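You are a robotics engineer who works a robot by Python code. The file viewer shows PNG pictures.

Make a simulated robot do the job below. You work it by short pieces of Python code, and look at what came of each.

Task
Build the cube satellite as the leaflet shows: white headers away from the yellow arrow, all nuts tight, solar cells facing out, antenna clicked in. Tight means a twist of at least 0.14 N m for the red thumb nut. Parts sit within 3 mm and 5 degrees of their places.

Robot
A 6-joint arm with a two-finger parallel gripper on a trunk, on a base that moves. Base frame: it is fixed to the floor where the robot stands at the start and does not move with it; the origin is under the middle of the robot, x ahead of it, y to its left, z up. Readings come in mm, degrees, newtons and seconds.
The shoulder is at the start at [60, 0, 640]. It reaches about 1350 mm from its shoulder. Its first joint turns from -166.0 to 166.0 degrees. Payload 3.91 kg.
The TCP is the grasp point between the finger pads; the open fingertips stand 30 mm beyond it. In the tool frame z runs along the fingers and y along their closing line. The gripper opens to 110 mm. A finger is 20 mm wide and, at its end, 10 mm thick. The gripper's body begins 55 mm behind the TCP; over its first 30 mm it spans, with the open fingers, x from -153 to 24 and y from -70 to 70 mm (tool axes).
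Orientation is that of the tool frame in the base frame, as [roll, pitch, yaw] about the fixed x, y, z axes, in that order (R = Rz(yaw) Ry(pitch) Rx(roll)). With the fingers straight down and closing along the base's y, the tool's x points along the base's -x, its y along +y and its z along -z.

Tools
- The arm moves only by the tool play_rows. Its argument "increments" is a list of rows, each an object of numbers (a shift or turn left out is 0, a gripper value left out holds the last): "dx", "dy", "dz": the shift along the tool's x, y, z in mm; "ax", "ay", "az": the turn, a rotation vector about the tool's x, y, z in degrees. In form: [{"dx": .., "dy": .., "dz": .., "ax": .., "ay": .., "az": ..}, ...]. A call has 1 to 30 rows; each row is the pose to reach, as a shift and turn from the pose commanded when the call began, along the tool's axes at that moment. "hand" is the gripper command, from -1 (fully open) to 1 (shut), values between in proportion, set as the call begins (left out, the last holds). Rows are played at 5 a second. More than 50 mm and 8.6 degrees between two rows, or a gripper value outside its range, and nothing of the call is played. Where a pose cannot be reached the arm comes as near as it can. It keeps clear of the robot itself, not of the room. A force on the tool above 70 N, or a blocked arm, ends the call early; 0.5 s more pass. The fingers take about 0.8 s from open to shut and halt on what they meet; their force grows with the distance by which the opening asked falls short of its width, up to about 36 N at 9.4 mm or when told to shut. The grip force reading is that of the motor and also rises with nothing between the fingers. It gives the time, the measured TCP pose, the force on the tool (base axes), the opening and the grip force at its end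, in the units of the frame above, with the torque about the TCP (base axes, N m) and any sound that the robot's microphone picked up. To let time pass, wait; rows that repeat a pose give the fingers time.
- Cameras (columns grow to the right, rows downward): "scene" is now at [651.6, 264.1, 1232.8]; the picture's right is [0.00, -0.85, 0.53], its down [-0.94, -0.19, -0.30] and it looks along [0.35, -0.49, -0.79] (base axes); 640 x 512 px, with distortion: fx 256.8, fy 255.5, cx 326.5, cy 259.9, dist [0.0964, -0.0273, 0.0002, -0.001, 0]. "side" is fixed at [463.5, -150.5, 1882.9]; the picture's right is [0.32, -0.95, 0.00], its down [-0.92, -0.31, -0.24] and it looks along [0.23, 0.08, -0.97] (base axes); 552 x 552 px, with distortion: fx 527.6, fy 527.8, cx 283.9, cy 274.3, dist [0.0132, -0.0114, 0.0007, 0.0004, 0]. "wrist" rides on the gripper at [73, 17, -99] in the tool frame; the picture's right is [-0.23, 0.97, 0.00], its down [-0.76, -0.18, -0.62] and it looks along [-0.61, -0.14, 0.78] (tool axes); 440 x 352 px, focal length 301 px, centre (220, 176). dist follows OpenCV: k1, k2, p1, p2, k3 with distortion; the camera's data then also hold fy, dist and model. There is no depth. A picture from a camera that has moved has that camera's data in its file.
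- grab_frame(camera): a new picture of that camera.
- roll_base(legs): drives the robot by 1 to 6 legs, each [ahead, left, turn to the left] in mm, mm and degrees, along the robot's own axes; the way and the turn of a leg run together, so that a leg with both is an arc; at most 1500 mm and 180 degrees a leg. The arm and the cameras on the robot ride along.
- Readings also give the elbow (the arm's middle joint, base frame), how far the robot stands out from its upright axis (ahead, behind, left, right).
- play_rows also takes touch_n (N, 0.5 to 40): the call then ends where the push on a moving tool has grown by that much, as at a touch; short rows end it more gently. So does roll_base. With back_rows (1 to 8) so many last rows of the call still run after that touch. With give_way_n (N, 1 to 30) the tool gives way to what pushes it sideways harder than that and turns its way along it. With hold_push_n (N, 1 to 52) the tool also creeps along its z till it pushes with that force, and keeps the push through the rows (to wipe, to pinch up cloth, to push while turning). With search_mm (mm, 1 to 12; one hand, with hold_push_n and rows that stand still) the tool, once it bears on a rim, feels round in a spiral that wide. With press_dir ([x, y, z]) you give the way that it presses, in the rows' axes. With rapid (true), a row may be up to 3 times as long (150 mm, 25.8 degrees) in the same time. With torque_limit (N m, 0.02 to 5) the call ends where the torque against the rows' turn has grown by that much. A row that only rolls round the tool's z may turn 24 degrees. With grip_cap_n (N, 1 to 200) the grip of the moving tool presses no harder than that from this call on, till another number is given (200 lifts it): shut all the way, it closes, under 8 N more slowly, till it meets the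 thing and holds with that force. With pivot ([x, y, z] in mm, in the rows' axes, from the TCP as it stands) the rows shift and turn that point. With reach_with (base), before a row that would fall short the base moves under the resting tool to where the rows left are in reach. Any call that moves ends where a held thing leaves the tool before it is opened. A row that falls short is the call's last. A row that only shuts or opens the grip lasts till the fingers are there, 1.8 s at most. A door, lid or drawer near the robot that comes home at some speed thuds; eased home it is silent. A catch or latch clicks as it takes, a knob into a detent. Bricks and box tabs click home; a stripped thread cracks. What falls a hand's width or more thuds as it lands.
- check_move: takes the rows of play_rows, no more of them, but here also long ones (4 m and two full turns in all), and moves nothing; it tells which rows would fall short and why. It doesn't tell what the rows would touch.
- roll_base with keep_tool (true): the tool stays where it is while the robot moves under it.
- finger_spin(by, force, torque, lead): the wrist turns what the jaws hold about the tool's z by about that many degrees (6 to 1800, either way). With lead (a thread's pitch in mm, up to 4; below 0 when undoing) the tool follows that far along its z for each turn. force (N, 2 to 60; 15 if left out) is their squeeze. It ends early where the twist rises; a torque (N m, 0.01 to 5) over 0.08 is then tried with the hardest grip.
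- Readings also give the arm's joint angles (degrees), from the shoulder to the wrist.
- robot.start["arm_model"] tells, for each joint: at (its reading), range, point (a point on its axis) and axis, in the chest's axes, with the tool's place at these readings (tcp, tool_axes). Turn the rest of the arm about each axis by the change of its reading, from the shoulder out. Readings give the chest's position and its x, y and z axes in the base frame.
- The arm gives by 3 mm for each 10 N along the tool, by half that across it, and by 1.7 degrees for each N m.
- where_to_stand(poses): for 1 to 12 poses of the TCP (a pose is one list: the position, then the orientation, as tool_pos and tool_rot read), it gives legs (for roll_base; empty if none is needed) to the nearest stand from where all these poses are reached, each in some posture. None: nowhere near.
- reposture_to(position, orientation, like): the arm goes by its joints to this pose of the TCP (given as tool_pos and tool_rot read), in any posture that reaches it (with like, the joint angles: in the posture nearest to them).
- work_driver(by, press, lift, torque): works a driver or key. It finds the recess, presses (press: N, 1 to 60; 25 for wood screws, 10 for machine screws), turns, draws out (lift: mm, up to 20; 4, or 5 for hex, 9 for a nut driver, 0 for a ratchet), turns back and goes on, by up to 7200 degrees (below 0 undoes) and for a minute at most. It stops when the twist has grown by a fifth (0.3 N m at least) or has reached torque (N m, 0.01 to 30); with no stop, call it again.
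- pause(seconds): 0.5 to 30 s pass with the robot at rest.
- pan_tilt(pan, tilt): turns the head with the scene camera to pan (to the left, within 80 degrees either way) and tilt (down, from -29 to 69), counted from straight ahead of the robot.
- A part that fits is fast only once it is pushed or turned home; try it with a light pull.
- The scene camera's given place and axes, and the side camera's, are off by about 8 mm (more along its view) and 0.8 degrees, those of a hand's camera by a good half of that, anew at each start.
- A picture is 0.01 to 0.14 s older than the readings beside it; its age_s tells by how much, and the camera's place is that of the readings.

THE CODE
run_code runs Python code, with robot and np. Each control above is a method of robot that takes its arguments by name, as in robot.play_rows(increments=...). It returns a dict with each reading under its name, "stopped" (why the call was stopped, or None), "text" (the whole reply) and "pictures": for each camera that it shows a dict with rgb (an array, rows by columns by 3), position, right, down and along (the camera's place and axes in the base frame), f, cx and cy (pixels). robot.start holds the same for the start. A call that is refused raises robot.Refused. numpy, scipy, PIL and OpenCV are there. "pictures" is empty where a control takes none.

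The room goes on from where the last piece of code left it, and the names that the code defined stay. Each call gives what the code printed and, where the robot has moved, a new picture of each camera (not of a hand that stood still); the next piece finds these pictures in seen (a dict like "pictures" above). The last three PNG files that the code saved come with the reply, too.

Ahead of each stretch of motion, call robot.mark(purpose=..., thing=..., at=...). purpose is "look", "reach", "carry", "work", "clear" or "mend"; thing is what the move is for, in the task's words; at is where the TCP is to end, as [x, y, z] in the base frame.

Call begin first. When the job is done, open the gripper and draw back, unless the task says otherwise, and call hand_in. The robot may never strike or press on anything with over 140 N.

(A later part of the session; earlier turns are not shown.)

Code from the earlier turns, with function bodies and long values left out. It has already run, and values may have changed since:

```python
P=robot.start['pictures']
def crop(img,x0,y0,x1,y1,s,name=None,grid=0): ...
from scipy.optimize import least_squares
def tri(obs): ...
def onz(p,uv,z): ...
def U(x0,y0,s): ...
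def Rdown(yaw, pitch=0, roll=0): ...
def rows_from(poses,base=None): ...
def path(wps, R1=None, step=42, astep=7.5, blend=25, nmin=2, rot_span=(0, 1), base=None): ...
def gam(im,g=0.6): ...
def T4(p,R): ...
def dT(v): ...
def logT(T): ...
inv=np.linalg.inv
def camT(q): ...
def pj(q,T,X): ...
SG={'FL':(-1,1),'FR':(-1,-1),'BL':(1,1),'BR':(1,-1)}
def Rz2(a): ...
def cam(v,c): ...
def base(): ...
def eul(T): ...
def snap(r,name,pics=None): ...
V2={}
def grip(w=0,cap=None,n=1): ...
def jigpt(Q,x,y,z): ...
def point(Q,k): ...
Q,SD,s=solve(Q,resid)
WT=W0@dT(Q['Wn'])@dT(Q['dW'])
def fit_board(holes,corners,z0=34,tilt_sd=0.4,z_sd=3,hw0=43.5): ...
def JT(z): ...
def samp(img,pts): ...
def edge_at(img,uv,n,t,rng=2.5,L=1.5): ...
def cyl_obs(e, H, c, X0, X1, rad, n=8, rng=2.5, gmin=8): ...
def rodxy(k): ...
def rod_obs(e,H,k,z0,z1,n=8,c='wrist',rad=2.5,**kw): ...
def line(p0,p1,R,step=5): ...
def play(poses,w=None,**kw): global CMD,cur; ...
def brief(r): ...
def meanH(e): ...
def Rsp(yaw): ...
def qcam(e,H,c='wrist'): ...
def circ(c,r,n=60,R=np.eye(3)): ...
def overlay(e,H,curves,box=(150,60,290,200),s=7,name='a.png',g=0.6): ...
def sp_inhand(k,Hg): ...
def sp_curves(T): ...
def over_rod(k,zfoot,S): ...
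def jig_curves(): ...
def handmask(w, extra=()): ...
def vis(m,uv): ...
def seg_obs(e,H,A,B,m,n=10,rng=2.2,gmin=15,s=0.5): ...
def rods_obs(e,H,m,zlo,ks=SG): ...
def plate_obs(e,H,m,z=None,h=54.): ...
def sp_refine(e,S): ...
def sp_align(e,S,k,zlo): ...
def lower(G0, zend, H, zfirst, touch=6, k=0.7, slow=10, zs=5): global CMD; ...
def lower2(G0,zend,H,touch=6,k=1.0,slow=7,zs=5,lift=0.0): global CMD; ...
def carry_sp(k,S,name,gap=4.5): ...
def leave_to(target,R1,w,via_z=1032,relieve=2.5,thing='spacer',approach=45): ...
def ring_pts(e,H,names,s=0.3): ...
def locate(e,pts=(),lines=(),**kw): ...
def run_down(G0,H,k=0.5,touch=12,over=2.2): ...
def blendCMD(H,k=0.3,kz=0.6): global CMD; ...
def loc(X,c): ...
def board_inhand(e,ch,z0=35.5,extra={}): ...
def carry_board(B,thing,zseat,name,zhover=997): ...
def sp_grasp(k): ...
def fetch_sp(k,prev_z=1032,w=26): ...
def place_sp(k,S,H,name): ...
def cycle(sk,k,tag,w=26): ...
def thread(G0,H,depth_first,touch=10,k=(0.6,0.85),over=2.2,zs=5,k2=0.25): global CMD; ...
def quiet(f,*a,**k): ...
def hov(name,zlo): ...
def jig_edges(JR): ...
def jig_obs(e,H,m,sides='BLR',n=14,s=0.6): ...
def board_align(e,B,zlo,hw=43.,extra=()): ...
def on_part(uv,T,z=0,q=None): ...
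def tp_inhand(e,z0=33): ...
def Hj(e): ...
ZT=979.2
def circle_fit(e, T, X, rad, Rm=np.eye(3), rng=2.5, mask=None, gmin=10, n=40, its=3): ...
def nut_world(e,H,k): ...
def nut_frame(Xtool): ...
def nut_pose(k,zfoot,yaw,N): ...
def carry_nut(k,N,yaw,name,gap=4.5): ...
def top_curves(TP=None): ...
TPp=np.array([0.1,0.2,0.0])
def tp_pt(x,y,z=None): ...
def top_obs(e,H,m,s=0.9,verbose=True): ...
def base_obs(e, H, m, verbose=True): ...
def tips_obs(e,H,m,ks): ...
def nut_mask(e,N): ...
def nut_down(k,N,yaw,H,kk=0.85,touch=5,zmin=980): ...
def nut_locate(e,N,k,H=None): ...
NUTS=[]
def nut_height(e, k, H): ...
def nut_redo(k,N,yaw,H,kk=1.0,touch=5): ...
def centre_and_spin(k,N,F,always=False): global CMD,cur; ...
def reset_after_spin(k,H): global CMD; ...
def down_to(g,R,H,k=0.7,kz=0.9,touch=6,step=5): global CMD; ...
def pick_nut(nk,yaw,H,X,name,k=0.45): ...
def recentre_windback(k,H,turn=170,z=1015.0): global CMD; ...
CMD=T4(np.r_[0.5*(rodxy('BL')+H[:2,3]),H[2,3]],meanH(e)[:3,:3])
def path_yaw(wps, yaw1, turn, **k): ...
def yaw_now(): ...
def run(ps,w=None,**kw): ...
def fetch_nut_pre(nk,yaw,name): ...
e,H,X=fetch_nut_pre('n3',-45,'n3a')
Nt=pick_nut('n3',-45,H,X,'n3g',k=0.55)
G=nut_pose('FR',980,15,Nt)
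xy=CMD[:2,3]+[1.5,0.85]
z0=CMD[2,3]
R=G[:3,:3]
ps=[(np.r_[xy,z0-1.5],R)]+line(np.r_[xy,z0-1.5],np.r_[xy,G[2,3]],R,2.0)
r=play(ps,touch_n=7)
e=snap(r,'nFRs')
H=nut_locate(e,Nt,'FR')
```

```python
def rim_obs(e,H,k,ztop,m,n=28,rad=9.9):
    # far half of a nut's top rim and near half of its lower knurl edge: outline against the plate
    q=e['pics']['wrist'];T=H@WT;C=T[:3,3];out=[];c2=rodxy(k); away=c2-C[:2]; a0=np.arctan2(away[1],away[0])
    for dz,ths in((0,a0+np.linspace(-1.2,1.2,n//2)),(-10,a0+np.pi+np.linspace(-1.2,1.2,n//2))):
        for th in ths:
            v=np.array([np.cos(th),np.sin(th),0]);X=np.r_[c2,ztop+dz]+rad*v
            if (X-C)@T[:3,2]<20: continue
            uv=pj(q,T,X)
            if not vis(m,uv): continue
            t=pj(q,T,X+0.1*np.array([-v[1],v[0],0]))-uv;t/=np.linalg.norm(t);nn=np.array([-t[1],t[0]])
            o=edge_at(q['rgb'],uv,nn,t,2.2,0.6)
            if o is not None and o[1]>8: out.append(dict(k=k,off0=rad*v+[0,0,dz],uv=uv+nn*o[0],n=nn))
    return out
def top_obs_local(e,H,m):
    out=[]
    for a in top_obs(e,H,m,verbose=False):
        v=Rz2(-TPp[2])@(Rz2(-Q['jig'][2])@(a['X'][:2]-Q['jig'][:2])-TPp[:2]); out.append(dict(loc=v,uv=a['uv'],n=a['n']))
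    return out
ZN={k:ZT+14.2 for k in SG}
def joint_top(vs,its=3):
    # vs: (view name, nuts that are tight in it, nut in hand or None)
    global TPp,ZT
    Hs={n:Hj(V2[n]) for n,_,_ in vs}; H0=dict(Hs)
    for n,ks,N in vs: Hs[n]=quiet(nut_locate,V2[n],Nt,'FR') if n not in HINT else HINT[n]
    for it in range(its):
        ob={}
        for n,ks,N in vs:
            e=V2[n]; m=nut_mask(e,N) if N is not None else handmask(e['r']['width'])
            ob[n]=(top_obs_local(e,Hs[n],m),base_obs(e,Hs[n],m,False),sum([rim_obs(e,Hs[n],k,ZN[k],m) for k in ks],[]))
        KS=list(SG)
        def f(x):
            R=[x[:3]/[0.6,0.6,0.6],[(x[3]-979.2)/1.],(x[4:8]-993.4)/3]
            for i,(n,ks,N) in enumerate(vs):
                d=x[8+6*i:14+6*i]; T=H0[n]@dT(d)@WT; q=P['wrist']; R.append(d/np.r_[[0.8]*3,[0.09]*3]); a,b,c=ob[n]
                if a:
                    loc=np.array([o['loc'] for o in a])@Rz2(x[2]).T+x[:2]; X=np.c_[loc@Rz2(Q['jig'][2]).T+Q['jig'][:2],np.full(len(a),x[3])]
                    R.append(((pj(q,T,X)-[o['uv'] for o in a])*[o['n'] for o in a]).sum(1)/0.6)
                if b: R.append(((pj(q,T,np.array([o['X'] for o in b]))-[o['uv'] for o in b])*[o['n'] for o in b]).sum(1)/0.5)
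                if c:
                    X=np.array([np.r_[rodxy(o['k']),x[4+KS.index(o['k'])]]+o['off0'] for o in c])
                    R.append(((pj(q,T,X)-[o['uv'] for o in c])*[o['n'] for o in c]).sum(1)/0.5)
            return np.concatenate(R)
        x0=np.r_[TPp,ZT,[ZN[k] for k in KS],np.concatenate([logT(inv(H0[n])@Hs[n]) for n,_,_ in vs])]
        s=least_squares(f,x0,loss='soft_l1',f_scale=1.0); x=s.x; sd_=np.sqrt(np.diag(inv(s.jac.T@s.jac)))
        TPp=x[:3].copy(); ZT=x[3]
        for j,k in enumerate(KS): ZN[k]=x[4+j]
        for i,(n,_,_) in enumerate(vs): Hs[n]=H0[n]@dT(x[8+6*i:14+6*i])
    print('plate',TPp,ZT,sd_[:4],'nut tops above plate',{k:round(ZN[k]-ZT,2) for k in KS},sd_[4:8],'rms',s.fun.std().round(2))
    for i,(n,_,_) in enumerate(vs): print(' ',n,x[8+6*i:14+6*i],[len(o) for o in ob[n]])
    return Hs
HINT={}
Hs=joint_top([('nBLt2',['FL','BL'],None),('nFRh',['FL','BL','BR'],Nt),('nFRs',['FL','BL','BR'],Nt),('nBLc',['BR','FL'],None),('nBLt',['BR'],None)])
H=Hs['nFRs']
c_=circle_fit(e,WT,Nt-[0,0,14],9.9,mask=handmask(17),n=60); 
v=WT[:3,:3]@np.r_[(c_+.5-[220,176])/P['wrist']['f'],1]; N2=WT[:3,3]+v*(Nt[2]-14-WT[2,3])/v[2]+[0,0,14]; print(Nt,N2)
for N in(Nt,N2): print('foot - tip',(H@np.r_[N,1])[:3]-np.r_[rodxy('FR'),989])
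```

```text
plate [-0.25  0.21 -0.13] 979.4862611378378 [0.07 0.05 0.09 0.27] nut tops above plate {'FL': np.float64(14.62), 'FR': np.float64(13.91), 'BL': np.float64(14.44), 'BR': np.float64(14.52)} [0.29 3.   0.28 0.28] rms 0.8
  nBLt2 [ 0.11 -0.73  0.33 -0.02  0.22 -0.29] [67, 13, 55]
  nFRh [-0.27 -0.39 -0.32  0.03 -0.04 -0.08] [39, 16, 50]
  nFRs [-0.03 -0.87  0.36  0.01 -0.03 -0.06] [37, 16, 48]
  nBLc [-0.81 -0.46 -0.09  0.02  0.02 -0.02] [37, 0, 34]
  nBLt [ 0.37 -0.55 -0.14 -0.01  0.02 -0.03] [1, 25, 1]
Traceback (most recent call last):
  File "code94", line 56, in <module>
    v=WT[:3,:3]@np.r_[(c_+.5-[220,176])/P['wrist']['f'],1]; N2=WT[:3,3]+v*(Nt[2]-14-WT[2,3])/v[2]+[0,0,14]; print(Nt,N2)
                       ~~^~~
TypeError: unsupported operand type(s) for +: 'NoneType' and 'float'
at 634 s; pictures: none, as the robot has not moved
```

```python
print('foot - tip',(H@np.r_[Nt,1])[:3]-np.r_[rodxy('FR'),989])
r=nut_redo('FR',Nt,15,H,touch=8); e=snap(r,'nFRs2'); H=nut_locate(e,Nt,'FR')
```

```text
foot - tip [ 0.78 -0.46  1.47]
t 636.0 pos [716.9, 164.9, 1019.7] rot [179.8, -0.2, -165.2] F [-0.7, -1.8, 1.2] M [0.0, -0.01, 0.01] w 18.5 g 21.9 j6 -0.7 stop: stopped in row 7: the force on the tool changed by as much as was asked; the commanded pose now lies on the row's line, as far along as the tool got
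   CMD on line [ 717.43  166.57 1019.7 ]
  top 90 in [-0.3 -0.1 -0.2 -0.2 -0.2 -0.1 -1.4]
  top 90 out [0.1 0.2 0.1 0.1 0.2 0.2 0.4]
  top 90 edge [-0.   0.1  0.1  0.3  0.2  0.3]
  top 180 in [ 0.3 -0.2  0.2  0.2  0.2  0.4]
  top 180 out [-0.4 -0.4 -0.4 -0.4 -0.3 -0.1  0.   0. ]
  top 270 in [0.2]
  top 270 edge [-0.1]
 edge FL FR [ 0.1  0.1  0.1  0.4  0.1 -0.3 -0.   0.2  0.   0.3  0.   0.3]
 edge FR BR [-0.3 -0.2 -0.1]
 edge BL FL [-0.3 -0.3]
locate: corr [-0.28 -0.25  0.12  0.01 -0.03 -0.01] sd [0.22 0.2  0.35 0.07 0.07 0.07] maxres 1.6
  H [ 716.81  164.87 1020.01] [ 179.87   -0.2  -165.2 ] H-cmd [-0.62 -1.7   0.31]
foot - tip [-0.18 -0.34 -4.8 ]
at 636 s; pictures: scene, wrist, side
```

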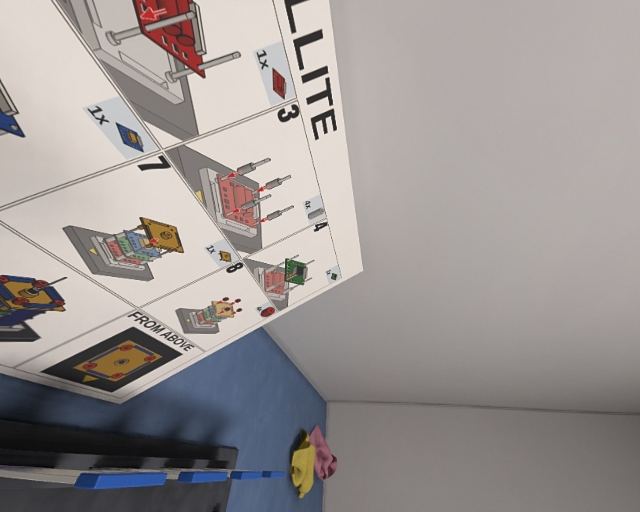

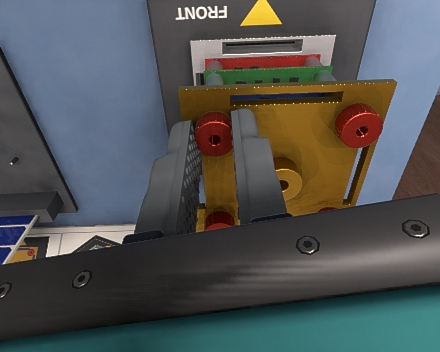

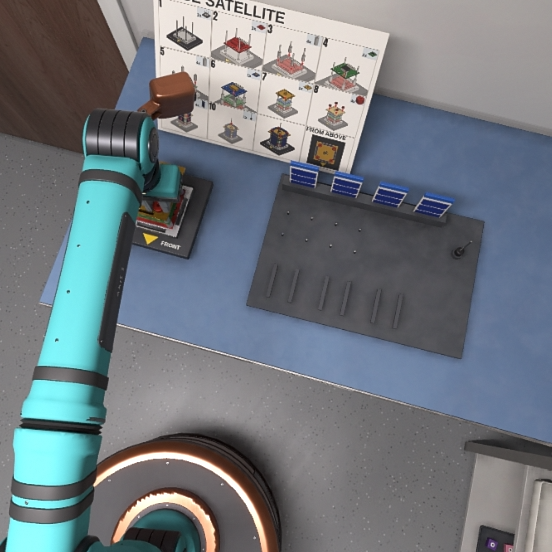

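```python
p0,R0=base(); robot.mark(purpose='work',thing='red thumb nut',at=[*rodxy('FR').tolist(),1015.0])
r=play([(p0+[-0.1,-0.2,-1.5],R0),(p0+[-0.1,-0.2,-3.0],R0)]); e=snap(r,'nFRp'); print(meanH(e)[:3,3])
r=robot.finger_spin(by=1800,force=15,torque=0.2,lead=0.8); cur=r; brief(r)
e=snap(r,'nFRt'); H=nut_locate(e,Nt,'FR'); z=nut_height(e,'FR',H)
```

```text
t 636.5 pos [716.8, 164.9, 1019.7] rot [179.8, -0.2, -165.2] F [1.0, -1.5, 6.5] M [-0.02, -0.02, 0.05] w 18.5 g 21.6 j6 -0.7 stop: None
   reading-cmd [-0.53 -1.47  3.  ]
[ 716.41  165.03 1020.13]
t 701.6 pos [716.1, 166.2, 1016.9] rot [179.4, 0.7, 45.5] F [-0.3, 0.0, 0.4] M [0.02, 0.0, 0.01] w 29.8 g 0.0 j6 149.0 stop: None
    ['mean force: [-0.31, -0.01, -0.19]', 'fingers rolled: 1230.0', 'strokes: 8']
  top 90 in [-0.4]
  top 90 out [-0.5]
  top 90 edge [0.4 0.4]
  top 180 in [-0.   0.1  0.2  0.1  0.1 -0.1]
  top 180 out [-0.3 -0.5 -0.3 -0.3 -0.1]
  top 180 edge [0.2 0.3 0.2 0.3 0.4]
  top 270 in [0.  0.1 0.3 0.4 0.4 0.2]
  top 270 out [-0.2 -0.2 -0.3 -0.2 -0.2 -0.1]
  top 270 edge [-0.2 -0.3 -0.1 -0.1]
locate: corr [ 0.05  0.29 -0.24 -0.01  0.   -0.  ] sd [0.2  0.19 0.29 0.08 0.08 0.08] maxres 0.6
  H [ 716.32  164.76 1017.11] [179.36   0.68  45.56] H-cmd [-1.01 -1.62  0.41]
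foot - tip [-0.06 -0.05 -7.7 ]
 nut top above plate 15.1 side miss px 0.22 [11.02 12.38]
at 702 s; pictures: scene, wrist, side
```

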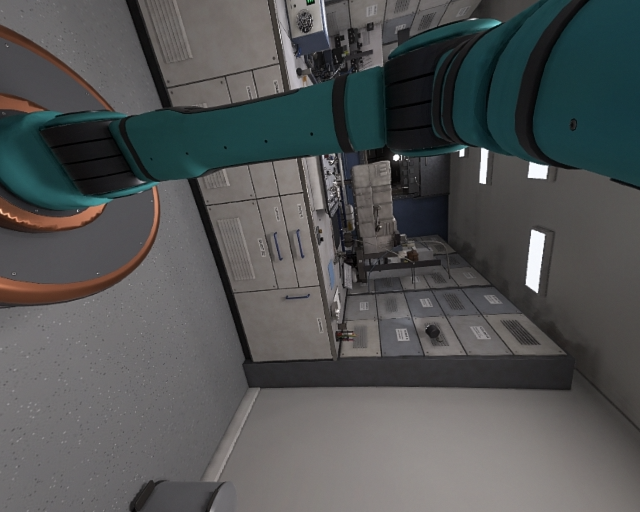

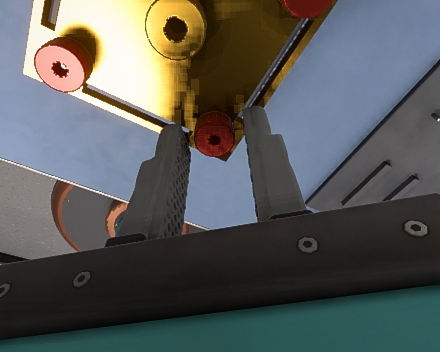

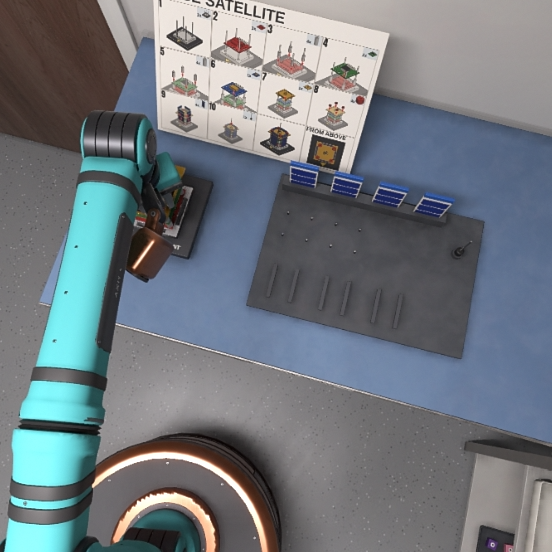

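```python
r=recentre_windback('FR',H,turn=175,z=1016.0)
r=robot.finger_spin(by=1080,force=15,torque=0.2,lead=0.8); cur=r; brief(r)
e=snap(r,'nFRt2'); H=nut_locate(e,Nt,'FR'); z=nut_height(e,'FR',H)
```

```text
t 704.0 pos [716.3, 163.6, 1014.7] rot [179.8, 0.0, -139.1] F [0.4, -0.2, -0.2] M [-0.02, -0.03, 0.01] w 29.8 g 0.1 j6 -26.8 stop: None
   reading-cmd [-0.17 -1.2  -1.3 ]
t 739.2 pos [716.3, 164.2, 1014.7] rot [179.9, 0.2, 171.3] F [-0.4, 0.0, 0.1] M [-0.01, 0.01, -0.01] w 30.0 g 0.1 j6 22.7 stop: the twist at the wrist rose to the torque asked for
    ['mean force: [0.03, 0.25, 0.08]', 'fingers rolled: 402.0', 'strokes: 5', 'stopped: the twist at the wrist rose to the torque asked for']
  top 0 in [0.1 0.2 0.1]
  top 90 in [-0.6 -0.2  0.1  0.2  1.9  2. ]
  top 90 out [-0.1 -0.1 -0.1 -0.  -0.  -0.1 -0.2  0.3]
  top 90 edge [-0.5 -0.2 -0.4 -0.2 -0.  -0.  -0.2  0.1]
  top 180 in [-0.2 -0.2  0.5  0.5  0.3  0.3  0.2  0.7]
  top 180 out [-0.4 -0.1 -0.3 -0.1 -0.3 -0.1 -0.1  0. ]
  top 270 in [ 0.4  0.2 -0.4  0.8  0.7  0.1]
  top 270 out [-0.1 -0.1 -0.1 -0.1 -0.  -0.  -0. ]
  top 270 edge [-0.2 -0.3 -0.3 -0. ]
 edge FL FR [ 0.  -0.2 -0.   0.4 -0.2 -0.1  0.   0.  -0.1]
 edge FR BR [-0.2 -0.2 -0.1]
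 edge BL FL [-0.5]
locate: corr [-0.02 -0.1  -0.42  0.    0.   -0.04] sd [0.14 0.13 0.21 0.07 0.07 0.08] maxres 2.2
  H [ 715.21  164.67 1014.58] [179.84   0.2  171.44] H-cmd [-1.26 -0.13 -1.42]
foot - tip [ -1.64  -0.31 -10.23]
 nut top above plate 14.55 side miss px 0.35 [ 8.97 11.43]
at 739 s; pictures: scene, wrist, side
```

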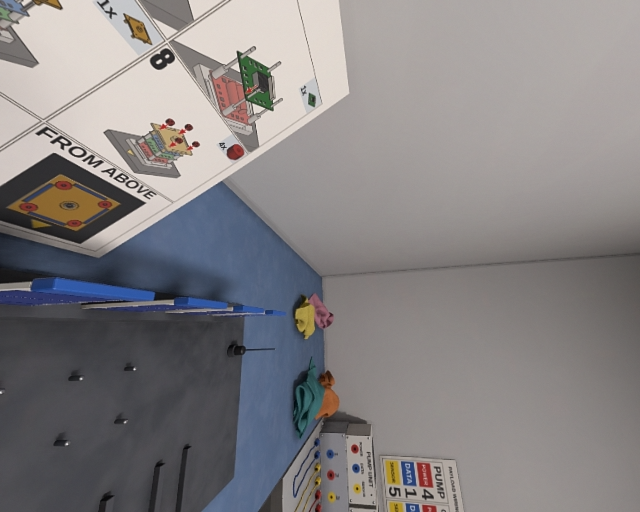

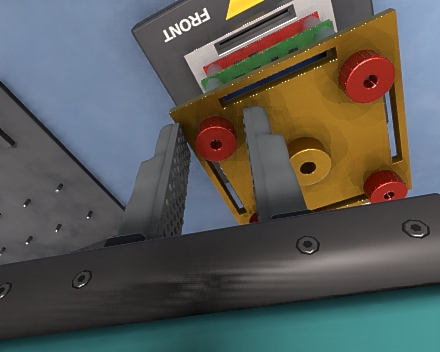

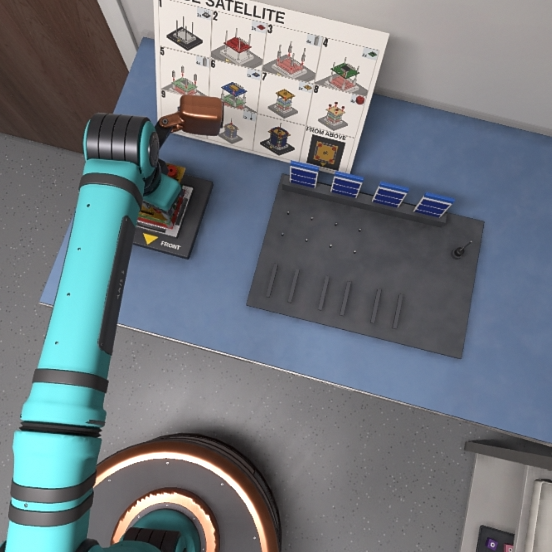

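```python
NUTS.append('FR')
CMD=T4(np.r_[0.5*(rodxy('FR')+H[:2,3]),H[2,3]],meanH(e)[:3,:3])
RY=5.0
PAN={i:np.array([885.1,-55.0])+Rz2(RY)@np.array([0,-85.0*i]) for i in range(4)}
def to_panel(i,yaw,name,w=24,rise=1062,w_first=None):
    g=np.r_[PAN[i],1023.]; p0,_=base()
    robot.mark(purpose='reach',thing='solar panel',at=[*PAN[i].tolist(),999.])
    ps=path_yaw([np.r_[p0[:2],rise],np.r_[g[:2]+[-12,20],1058],g],yaw,yaw-yaw_now(),blend=25,rot_span=(0.12,0.85))
    r=run(ps,w=w); e=snap(r,name); H=meanH(e); print(H[:3,3],eul(H)); return e,H
e,H=to_panel(0,-85,'p0a',w=28)
crop(e['pics']['wrist']['rgb'],130,0,330,240,5.5,'a.png',10)
```

```text
t 743.4 pos [884.6, -52.5, 1022.2] rot [179.9, 0.0, 95.3] F [0.2, 0.4, -0.2] M [-0.01, 0.02, -0.04] w 28.0 g 0.1 j6 81.1 stop: None
   reading-cmd [-0.5  2.5 -0.8]
[ 884.78  -53.01 1022.52] [179.85  -0.05  95.31]
at 743 s; pictures: scene, wrist, side, a.png
```

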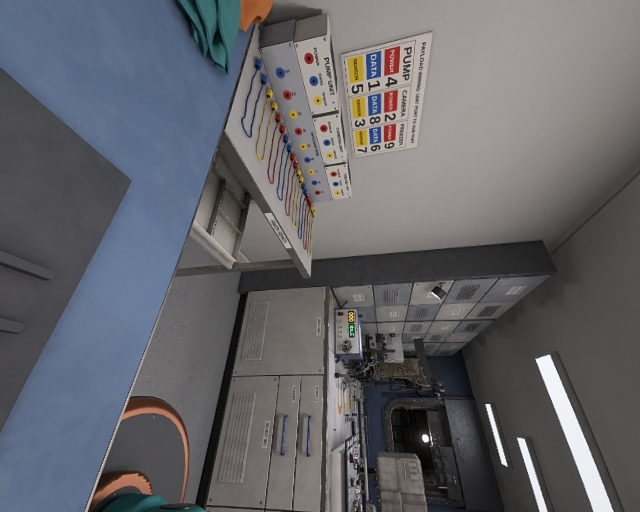

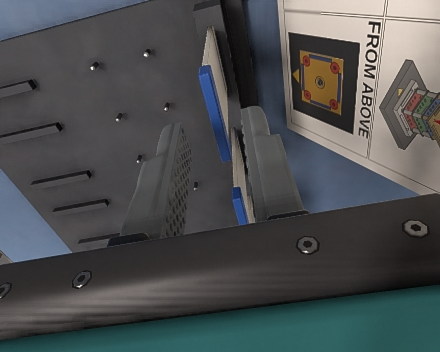

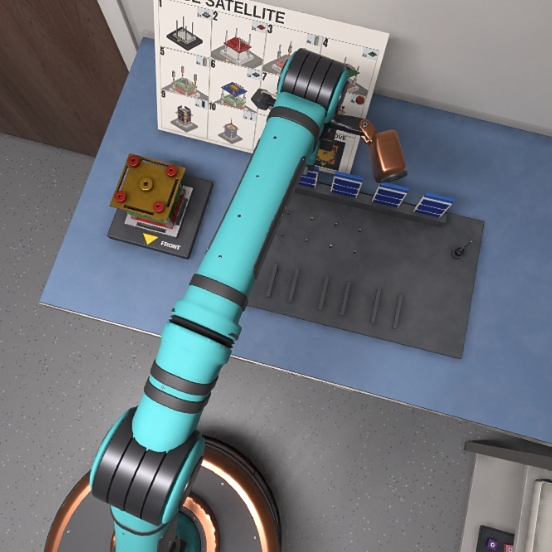

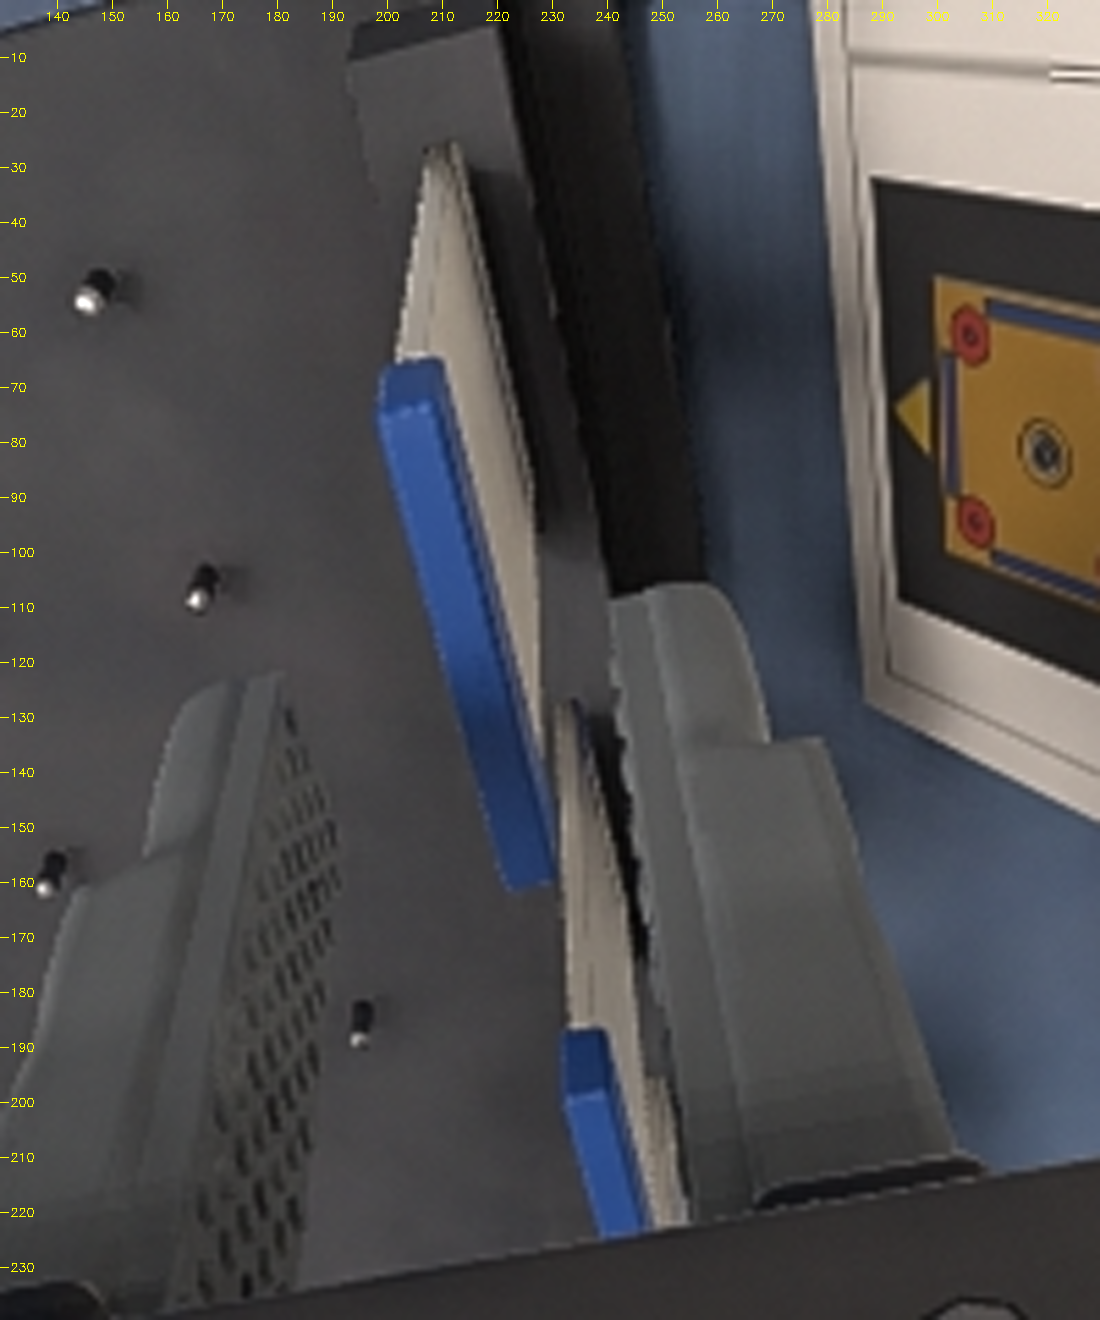

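```python
e=V2['p0a']; H=meanH(e); q=qcam(e,H)
u=U(130,0,5.5)
cs=np.array([u(381,412),u(437,402),u(556,882),u(507,892)])
for z in (977,979.3,981):
    X=onz(q,cs,z); print(z,X.round(1).tolist(),X.mean(0).round(2),np.linalg.norm(X[0]-X[3]),np.linalg.norm(X[1]-X[2]),np.linalg.norm(X[0]-X[1]),np.linalg.norm(X[2]-X[3]),np.degrees(np.arctan2(*((X[2]+X[3]-X[0]-X[1])[[1,0]]))))
print(H[:3,3],eul(H),CMD[:3,3])
crop(gam(e['pics']['wrist']['rgb'],0.7),0,0,440,352,2.5,'a.png',20)
```

```text
977 [[880.4, -28.3, 977.0], [885.6, -28.2, 977.0], [890.1, -82.2, 977.0], [884.6, -82.8, 977.0]] [885.19 -55.38 977.  ] 54.61552723895189 54.27200956372452 5.1421856310183225 5.53048647461503 -85.39788932077084
979.3 [[880.7, -27.5, 979.3], [885.7, -27.4, 979.3], [890.2, -80.6, 979.3], [884.8, -81.1, 979.3]] [885.36 -54.16 979.3 ] 53.76738323051161 53.42920016382446 5.062330795704766 5.444601576961561 -85.39788932077084
981 [[880.9, -26.9, 981.0], [885.9, -26.8, 981.0], [890.3, -79.4, 981.0], [884.9, -79.9, 981.0]] [885.49 -53.26 981.  ] 53.14049418079484 52.80625408563741 5.00330765655983 5.381121435217669 -85.39788932077089
[ 884.78  -53.01 1022.52] [179.85  -0.05  95.31] [ 885.1  -55.  1023. ]
at 743 s; pictures: a.png
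```

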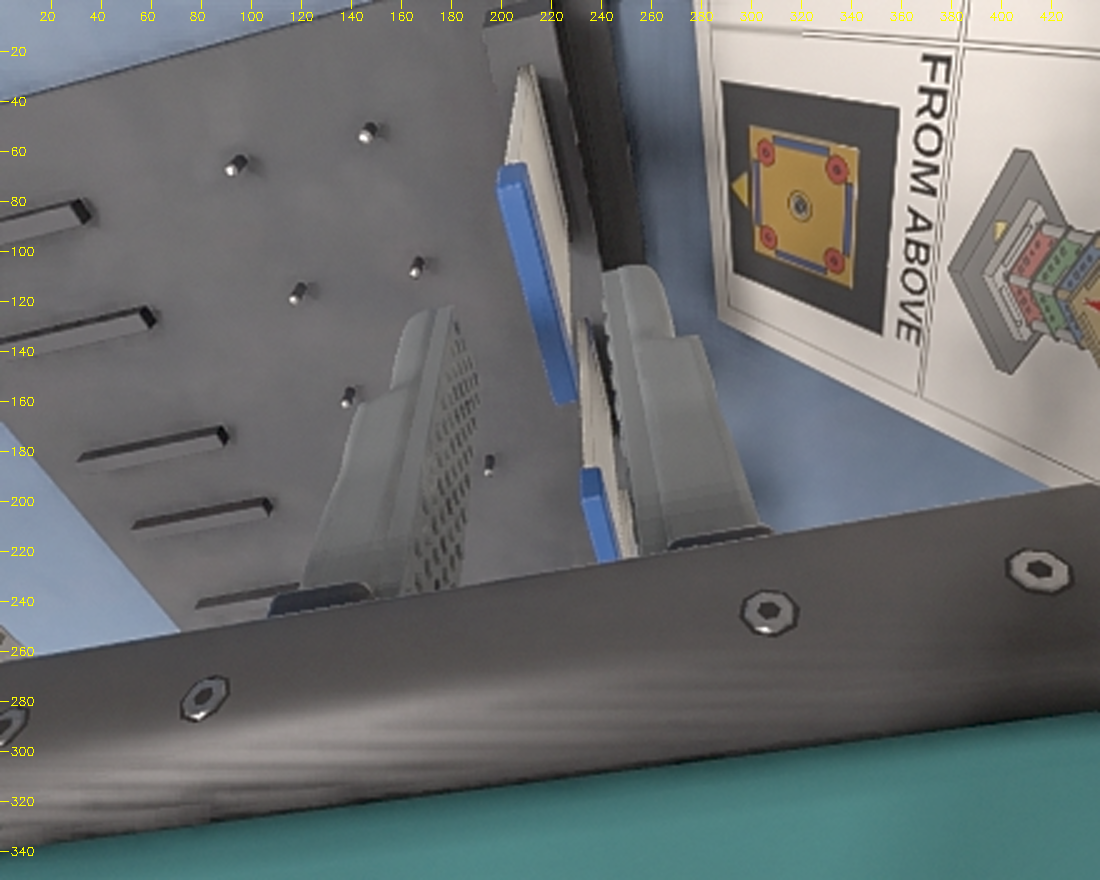

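```python
for z in (969,967,965,963):
    print(z,onz(q,np.array([u(385,368),u(441,358)]),z).round(1).tolist())
g=np.array([885.3,-54.6,999.3])
r=down_to(g,Rdown(-85.3),H,touch=6)
if not r['stopped']:
    e=snap(r,'p0b'); H=meanH(e); print(H[:3,3],eul(H))
    crop(gam(e['pics']['wrist']['rgb'],0.7),130,0,300,180,5.5,'a.png',10)
```

```text
969 [[880.7, -27.1, 969.0], [886.0, -26.9, 969.0]]
967 [[880.5, -27.7, 967.0], [885.9, -27.6, 967.0]]
965 [[880.3, -28.4, 965.0], [885.8, -28.2, 965.0]]
963 [[880.1, -29.0, 963.0], [885.7, -28.9, 963.0]]
t 745.1 pos [885.0, -53.5, 998.7] rot [179.9, 0.0, 95.3] F [-0.2, 0.8, 0.3] M [0.01, 0.0, 0.04] w 28.0 g 0.2 j6 81.0 stop: None
   reading-cmd [-0.3  1.1 -0.6]
[885.33 -53.9  999.41] [179.84  -0.02  95.27]
at 745 s; pictures: scene, wrist, side, a.png
```

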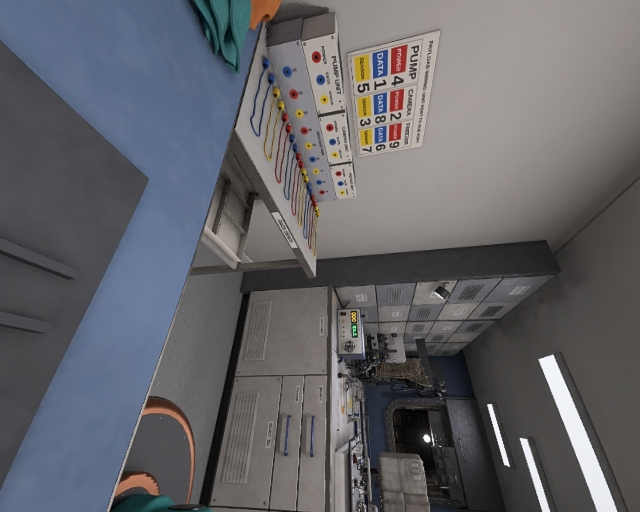

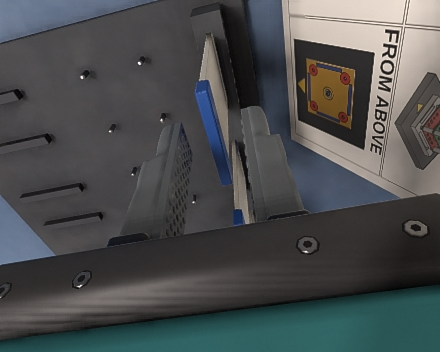

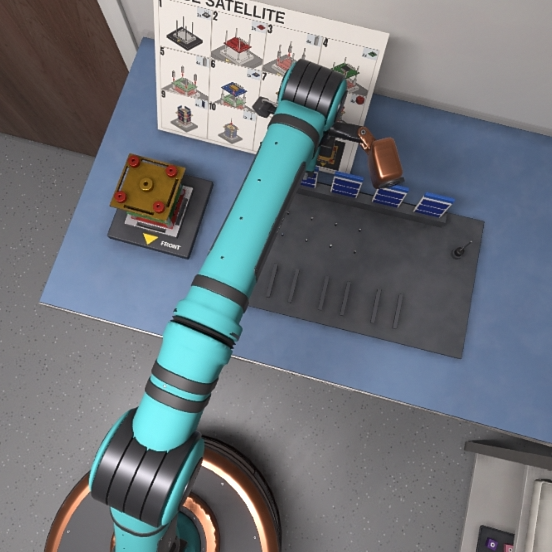

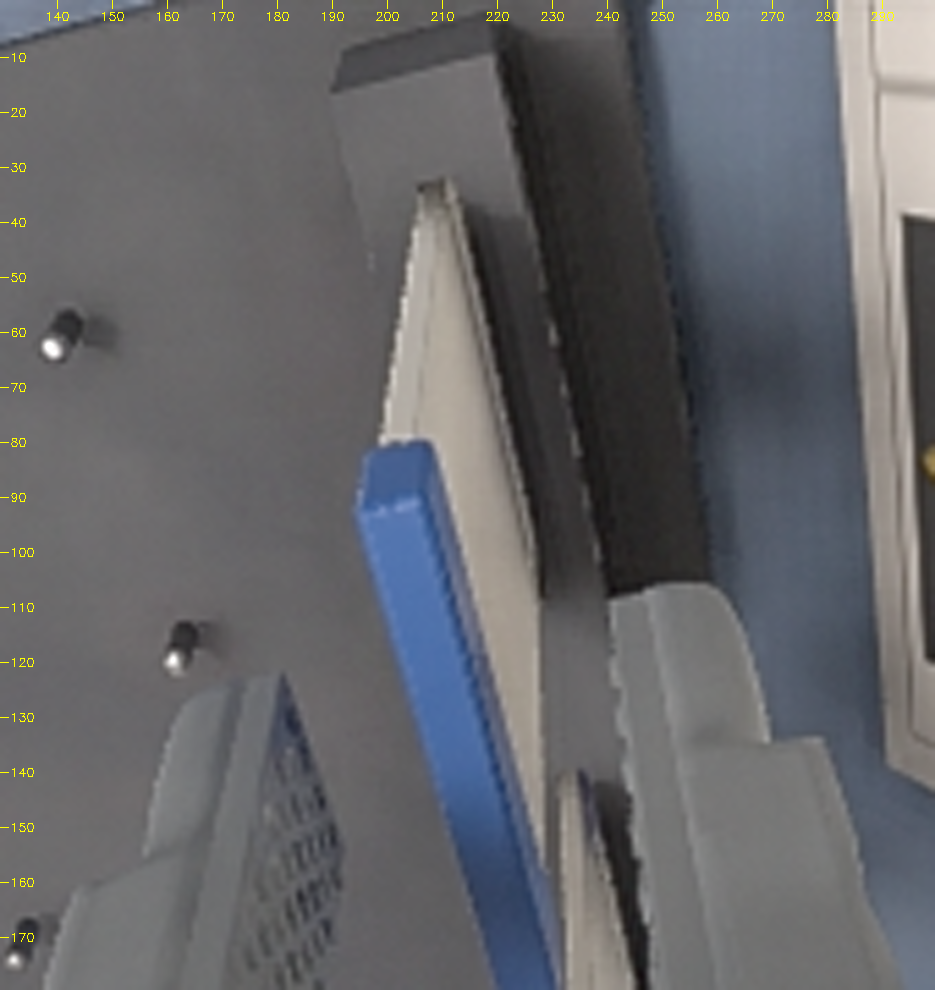

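```python
q0=qcam(V2['p0a'],meanH(V2['p0a'])); q1=qcam(e,H)
crop(gam(e['pics']['wrist']['rgb'],0.7),180,60,260,200,7,'a.png',10)
u1=U(130,0,5.5)
for a,b in (((381,412),(356,514)),((437,402),(420,503)),((385,368),(368,448)),((441,358),(429,440))):
    print(tri([q0,q1],[u(*a),u1(*b)]))
for z in (977,979.3,981): print(z,onz(q1,np.array([u1(356,514),u1(420,503)]),z).round(1).tolist())
```

```text
Traceback (most recent call last):
  File "code102", line 5, in <module>
    print(tri([q0,q1],[u(*a),u1(*b)]))
          ~~~^^^^^^^^^^^^^^^^^^^^^^^^
TypeError: tri() takes 1 positional argument but 2 were given
at 745 s; pictures: a.png
```

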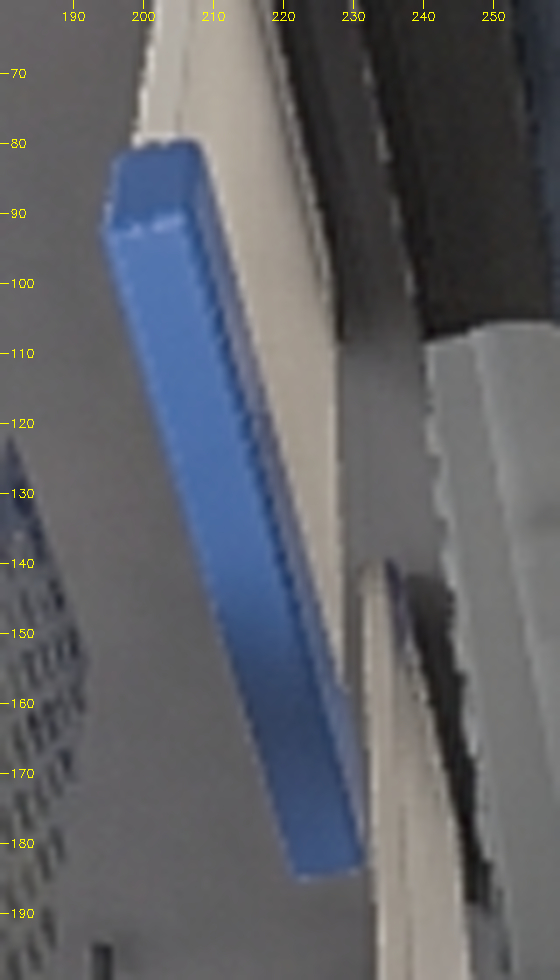

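```python
u2=U(180,60,7)
for a,b in (((381,412),(103,236)),((437,402),(188,220)),((385,368),(117,150)),((441,358),(198,138)),((507,892),(296,883)),((556,882),(364,869))):
    print(tri([(q0,u(*a)),(q1,u2(*b))]))
for z in (977,979.3,981):
    X=onz(q1,np.array([u2(103,236),u2(188,220),u2(364,869),u2(296,883)]),z); print(z,X.round(1).tolist(),X.mean(0),np.linalg.norm(X[0]-X[3]),np.linalg.norm(X[1]-X[2]))
```

```text
(array([881.6 , -24.28, 988.57]), [0.1, 0.1])
(array([886.25, -24.88, 986.44]), [0.0, 0.0])
(array([879.91, -29.85, 960.51]), [0.0, 0.0])
(array([885.73, -28.76, 963.36]), [0.1, 0.1])
(array([884.93, -81.34, 979.05]), [0.1, 0.1])
(array([890.28, -81.04, 978.69]), [0.1, 0.1])
977 [[880.0, -29.0, 977.0], [885.4, -28.7, 977.0], [890.3, -82.5, 977.0], [884.9, -83.1, 977.0]] [885.14 -55.83 977.  ] 54.29758637983359 53.941248674253785
979.3 [[880.3, -28.1, 979.3], [885.6, -27.8, 979.3], [890.4, -80.5, 979.3], [885.1, -81.2, 979.3]] [885.35 -54.39 979.3 ] 53.298149640977115 52.948370919288486
981 [[880.5, -27.4, 981.0], [885.8, -27.1, 981.0], [890.5, -79.1, 981.0], [885.2, -79.7, 981.0]] [885.51 -53.32 981.  ] 52.55943552964837 52.21450475257498
at 745 s; pictures: none, as the robot has not moved
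```

```python
r=grip(0,cap=30)
e=snap(r,'p0g'); H=meanH(e); print(H[:3,3],eul(H))
crop(gam(e['pics']['wrist']['rgb'],0.7),160,0,280,200,5,'a.png',10)
```

```text
t 746.2 pos [885.3, -53.6, 998.8] rot [179.9, -0.1, 94.8] F [0.3, -0.2, 1.3] M [0.02, -0.04, -0.03] w 4.7 g 34.4 j6 81.4 stop: None
    ['mean force: [0.09, 0.01, 0.22]']
   reading-cmd [ 0.   1.  -0.5]
[885.24 -54.56 999.58] [179.88  -0.04  94.82]
at 746 s; pictures: scene, wrist, side, a.png
```

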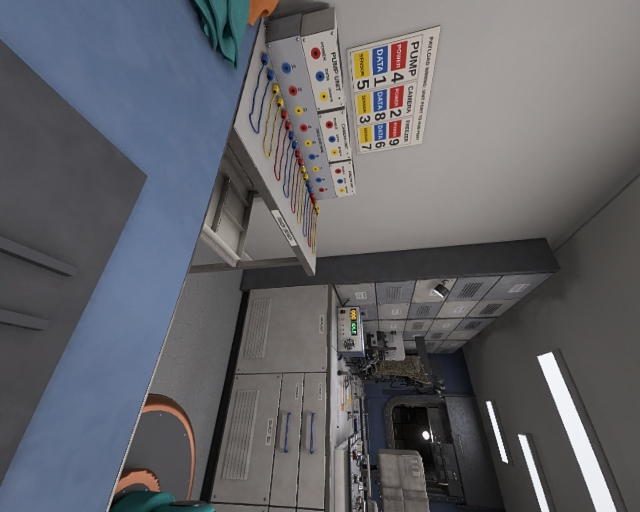

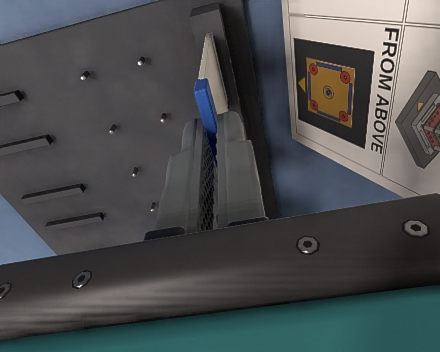

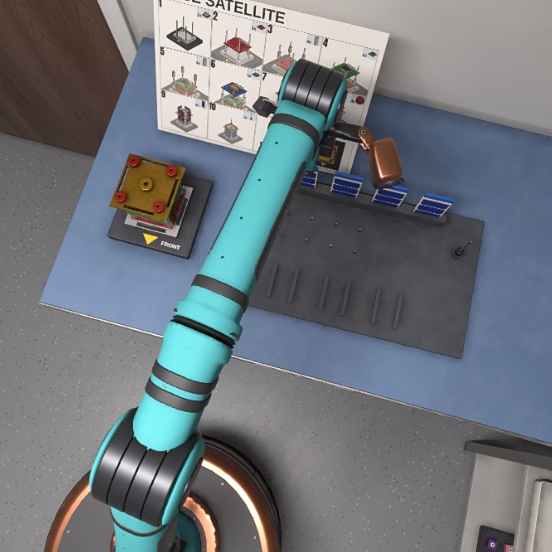

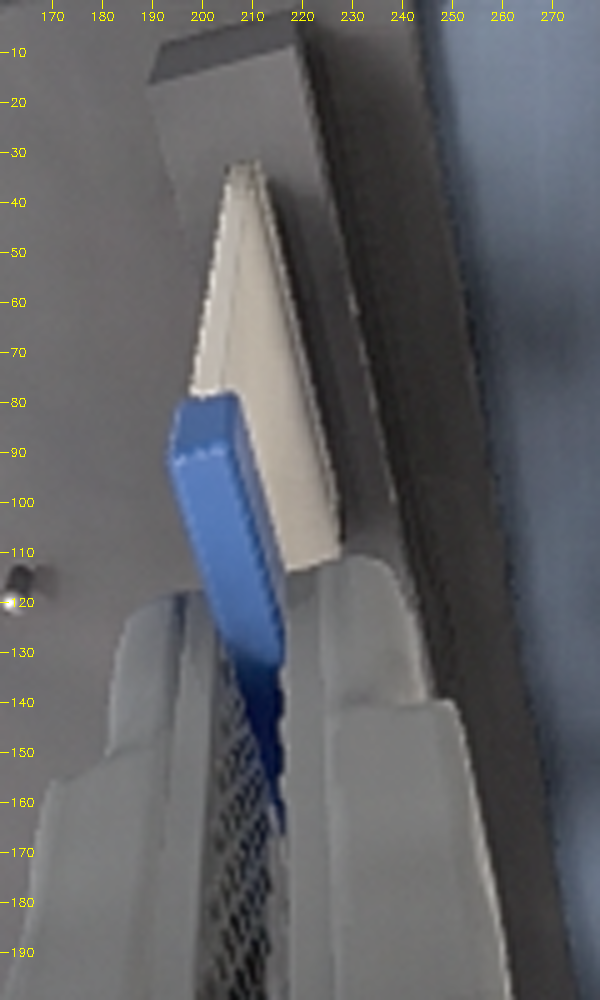

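```python
JY=Q['jig'][2]+TPp[2]
def slot_xy(a): return tp_pt(*(Rz2(a)@np.array([47.5,0])))[:2]
def carry_panel(a,yaw,name,z=1146,extra=[]):
    p0,_=base(); s=slot_xy(a)
    robot.mark(purpose='carry',thing='solar panel',at=[*s.tolist(),1020.])
    ps=line(p0,p0+[0,0,6],base()[1],6)
    wps=[np.r_[p0[:2],1090]]+extra+[np.r_[p0[:2]*0.45+s*0.55,z+6],np.r_[s,z]]
    ps=path_yaw(wps,yaw,yaw-yaw_now(),blend=40,rot_span=(0.22,0.92),step=36)
    return ps
ps=carry_panel(-90,JY,'p0h')
print(len(ps),[p.round(0).tolist() for p,_ in ps])
c=robot.check_move(increments=rows_from(ps,base())); print(c['text'])
```

```text
18 [[885.0, -55.0, 1008.0], [885.0, -55.0, 1025.0], [885.0, -55.0, 1046.0], [884.0, -53.0, 1067.0], [880.0, -46.0, 1086.0], [872.0, -33.0, 1101.0], [862.0, -17.0, 1110.0], [851.0, -1.0, 1119.0], [841.0, 16.0, 1128.0], [831.0, 32.0, 1136.0], [820.0, 49.0, 1144.0], [809.0, 66.0, 1148.0], [798.0, 84.0, 1150.0], [787.0, 102.0, 1149.0], [775.0, 120.0, 1148.0], [764.0, 138.0, 1147.0], [757.0, 150.0, 1146.0], [753.0, 156.0, 1146.0]]
every row is in reach
at 746 s; pictures: scene, wrist, side
```

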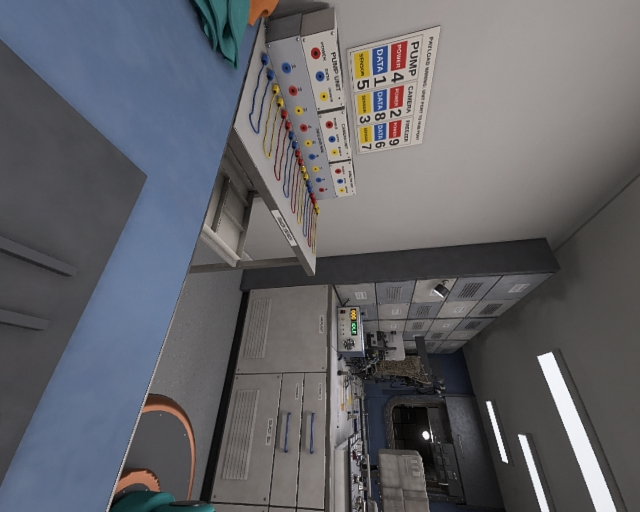

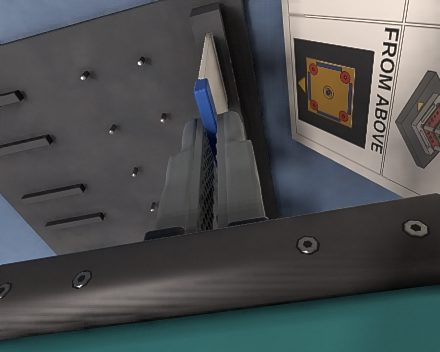

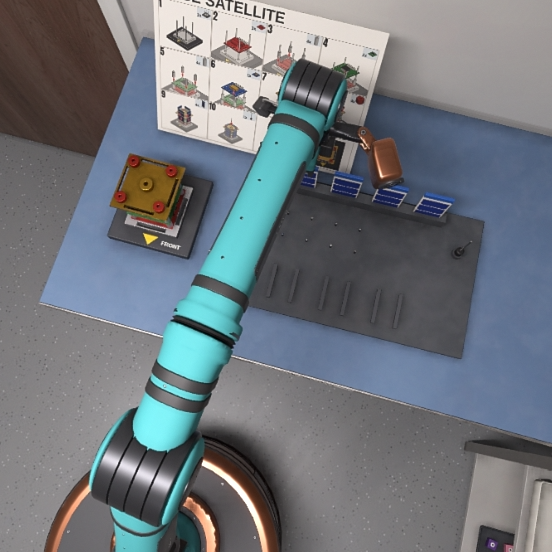

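```python
r=run(ps); e=snap(r,'p0h'); H=Hj(e); print(H[:3,3],eul(H))
overlay(e,H,top_curves(),box=(120,0,300,150),s=6,name='a.png')
crop(gam(e['pics']['wrist']['rgb'],0.7),160,0,260,130,8,'b.png',10)
```

```text
t 750.4 pos [753.0, 154.9, 1147.3] rot [-179.9, 0.2, -176.3] F [-0.2, 0.2, -1.1] M [0.03, 0.0, 0.02] w 4.7 g 34.8 j6 8.9 stop: None
   reading-cmd [ 0.24 -0.95  1.3 ]
[ 752.19  155.22 1147.52] [-179.96    0.2  -176.21]
at 750 s; pictures: scene, wrist, side, a.png, b.png
```

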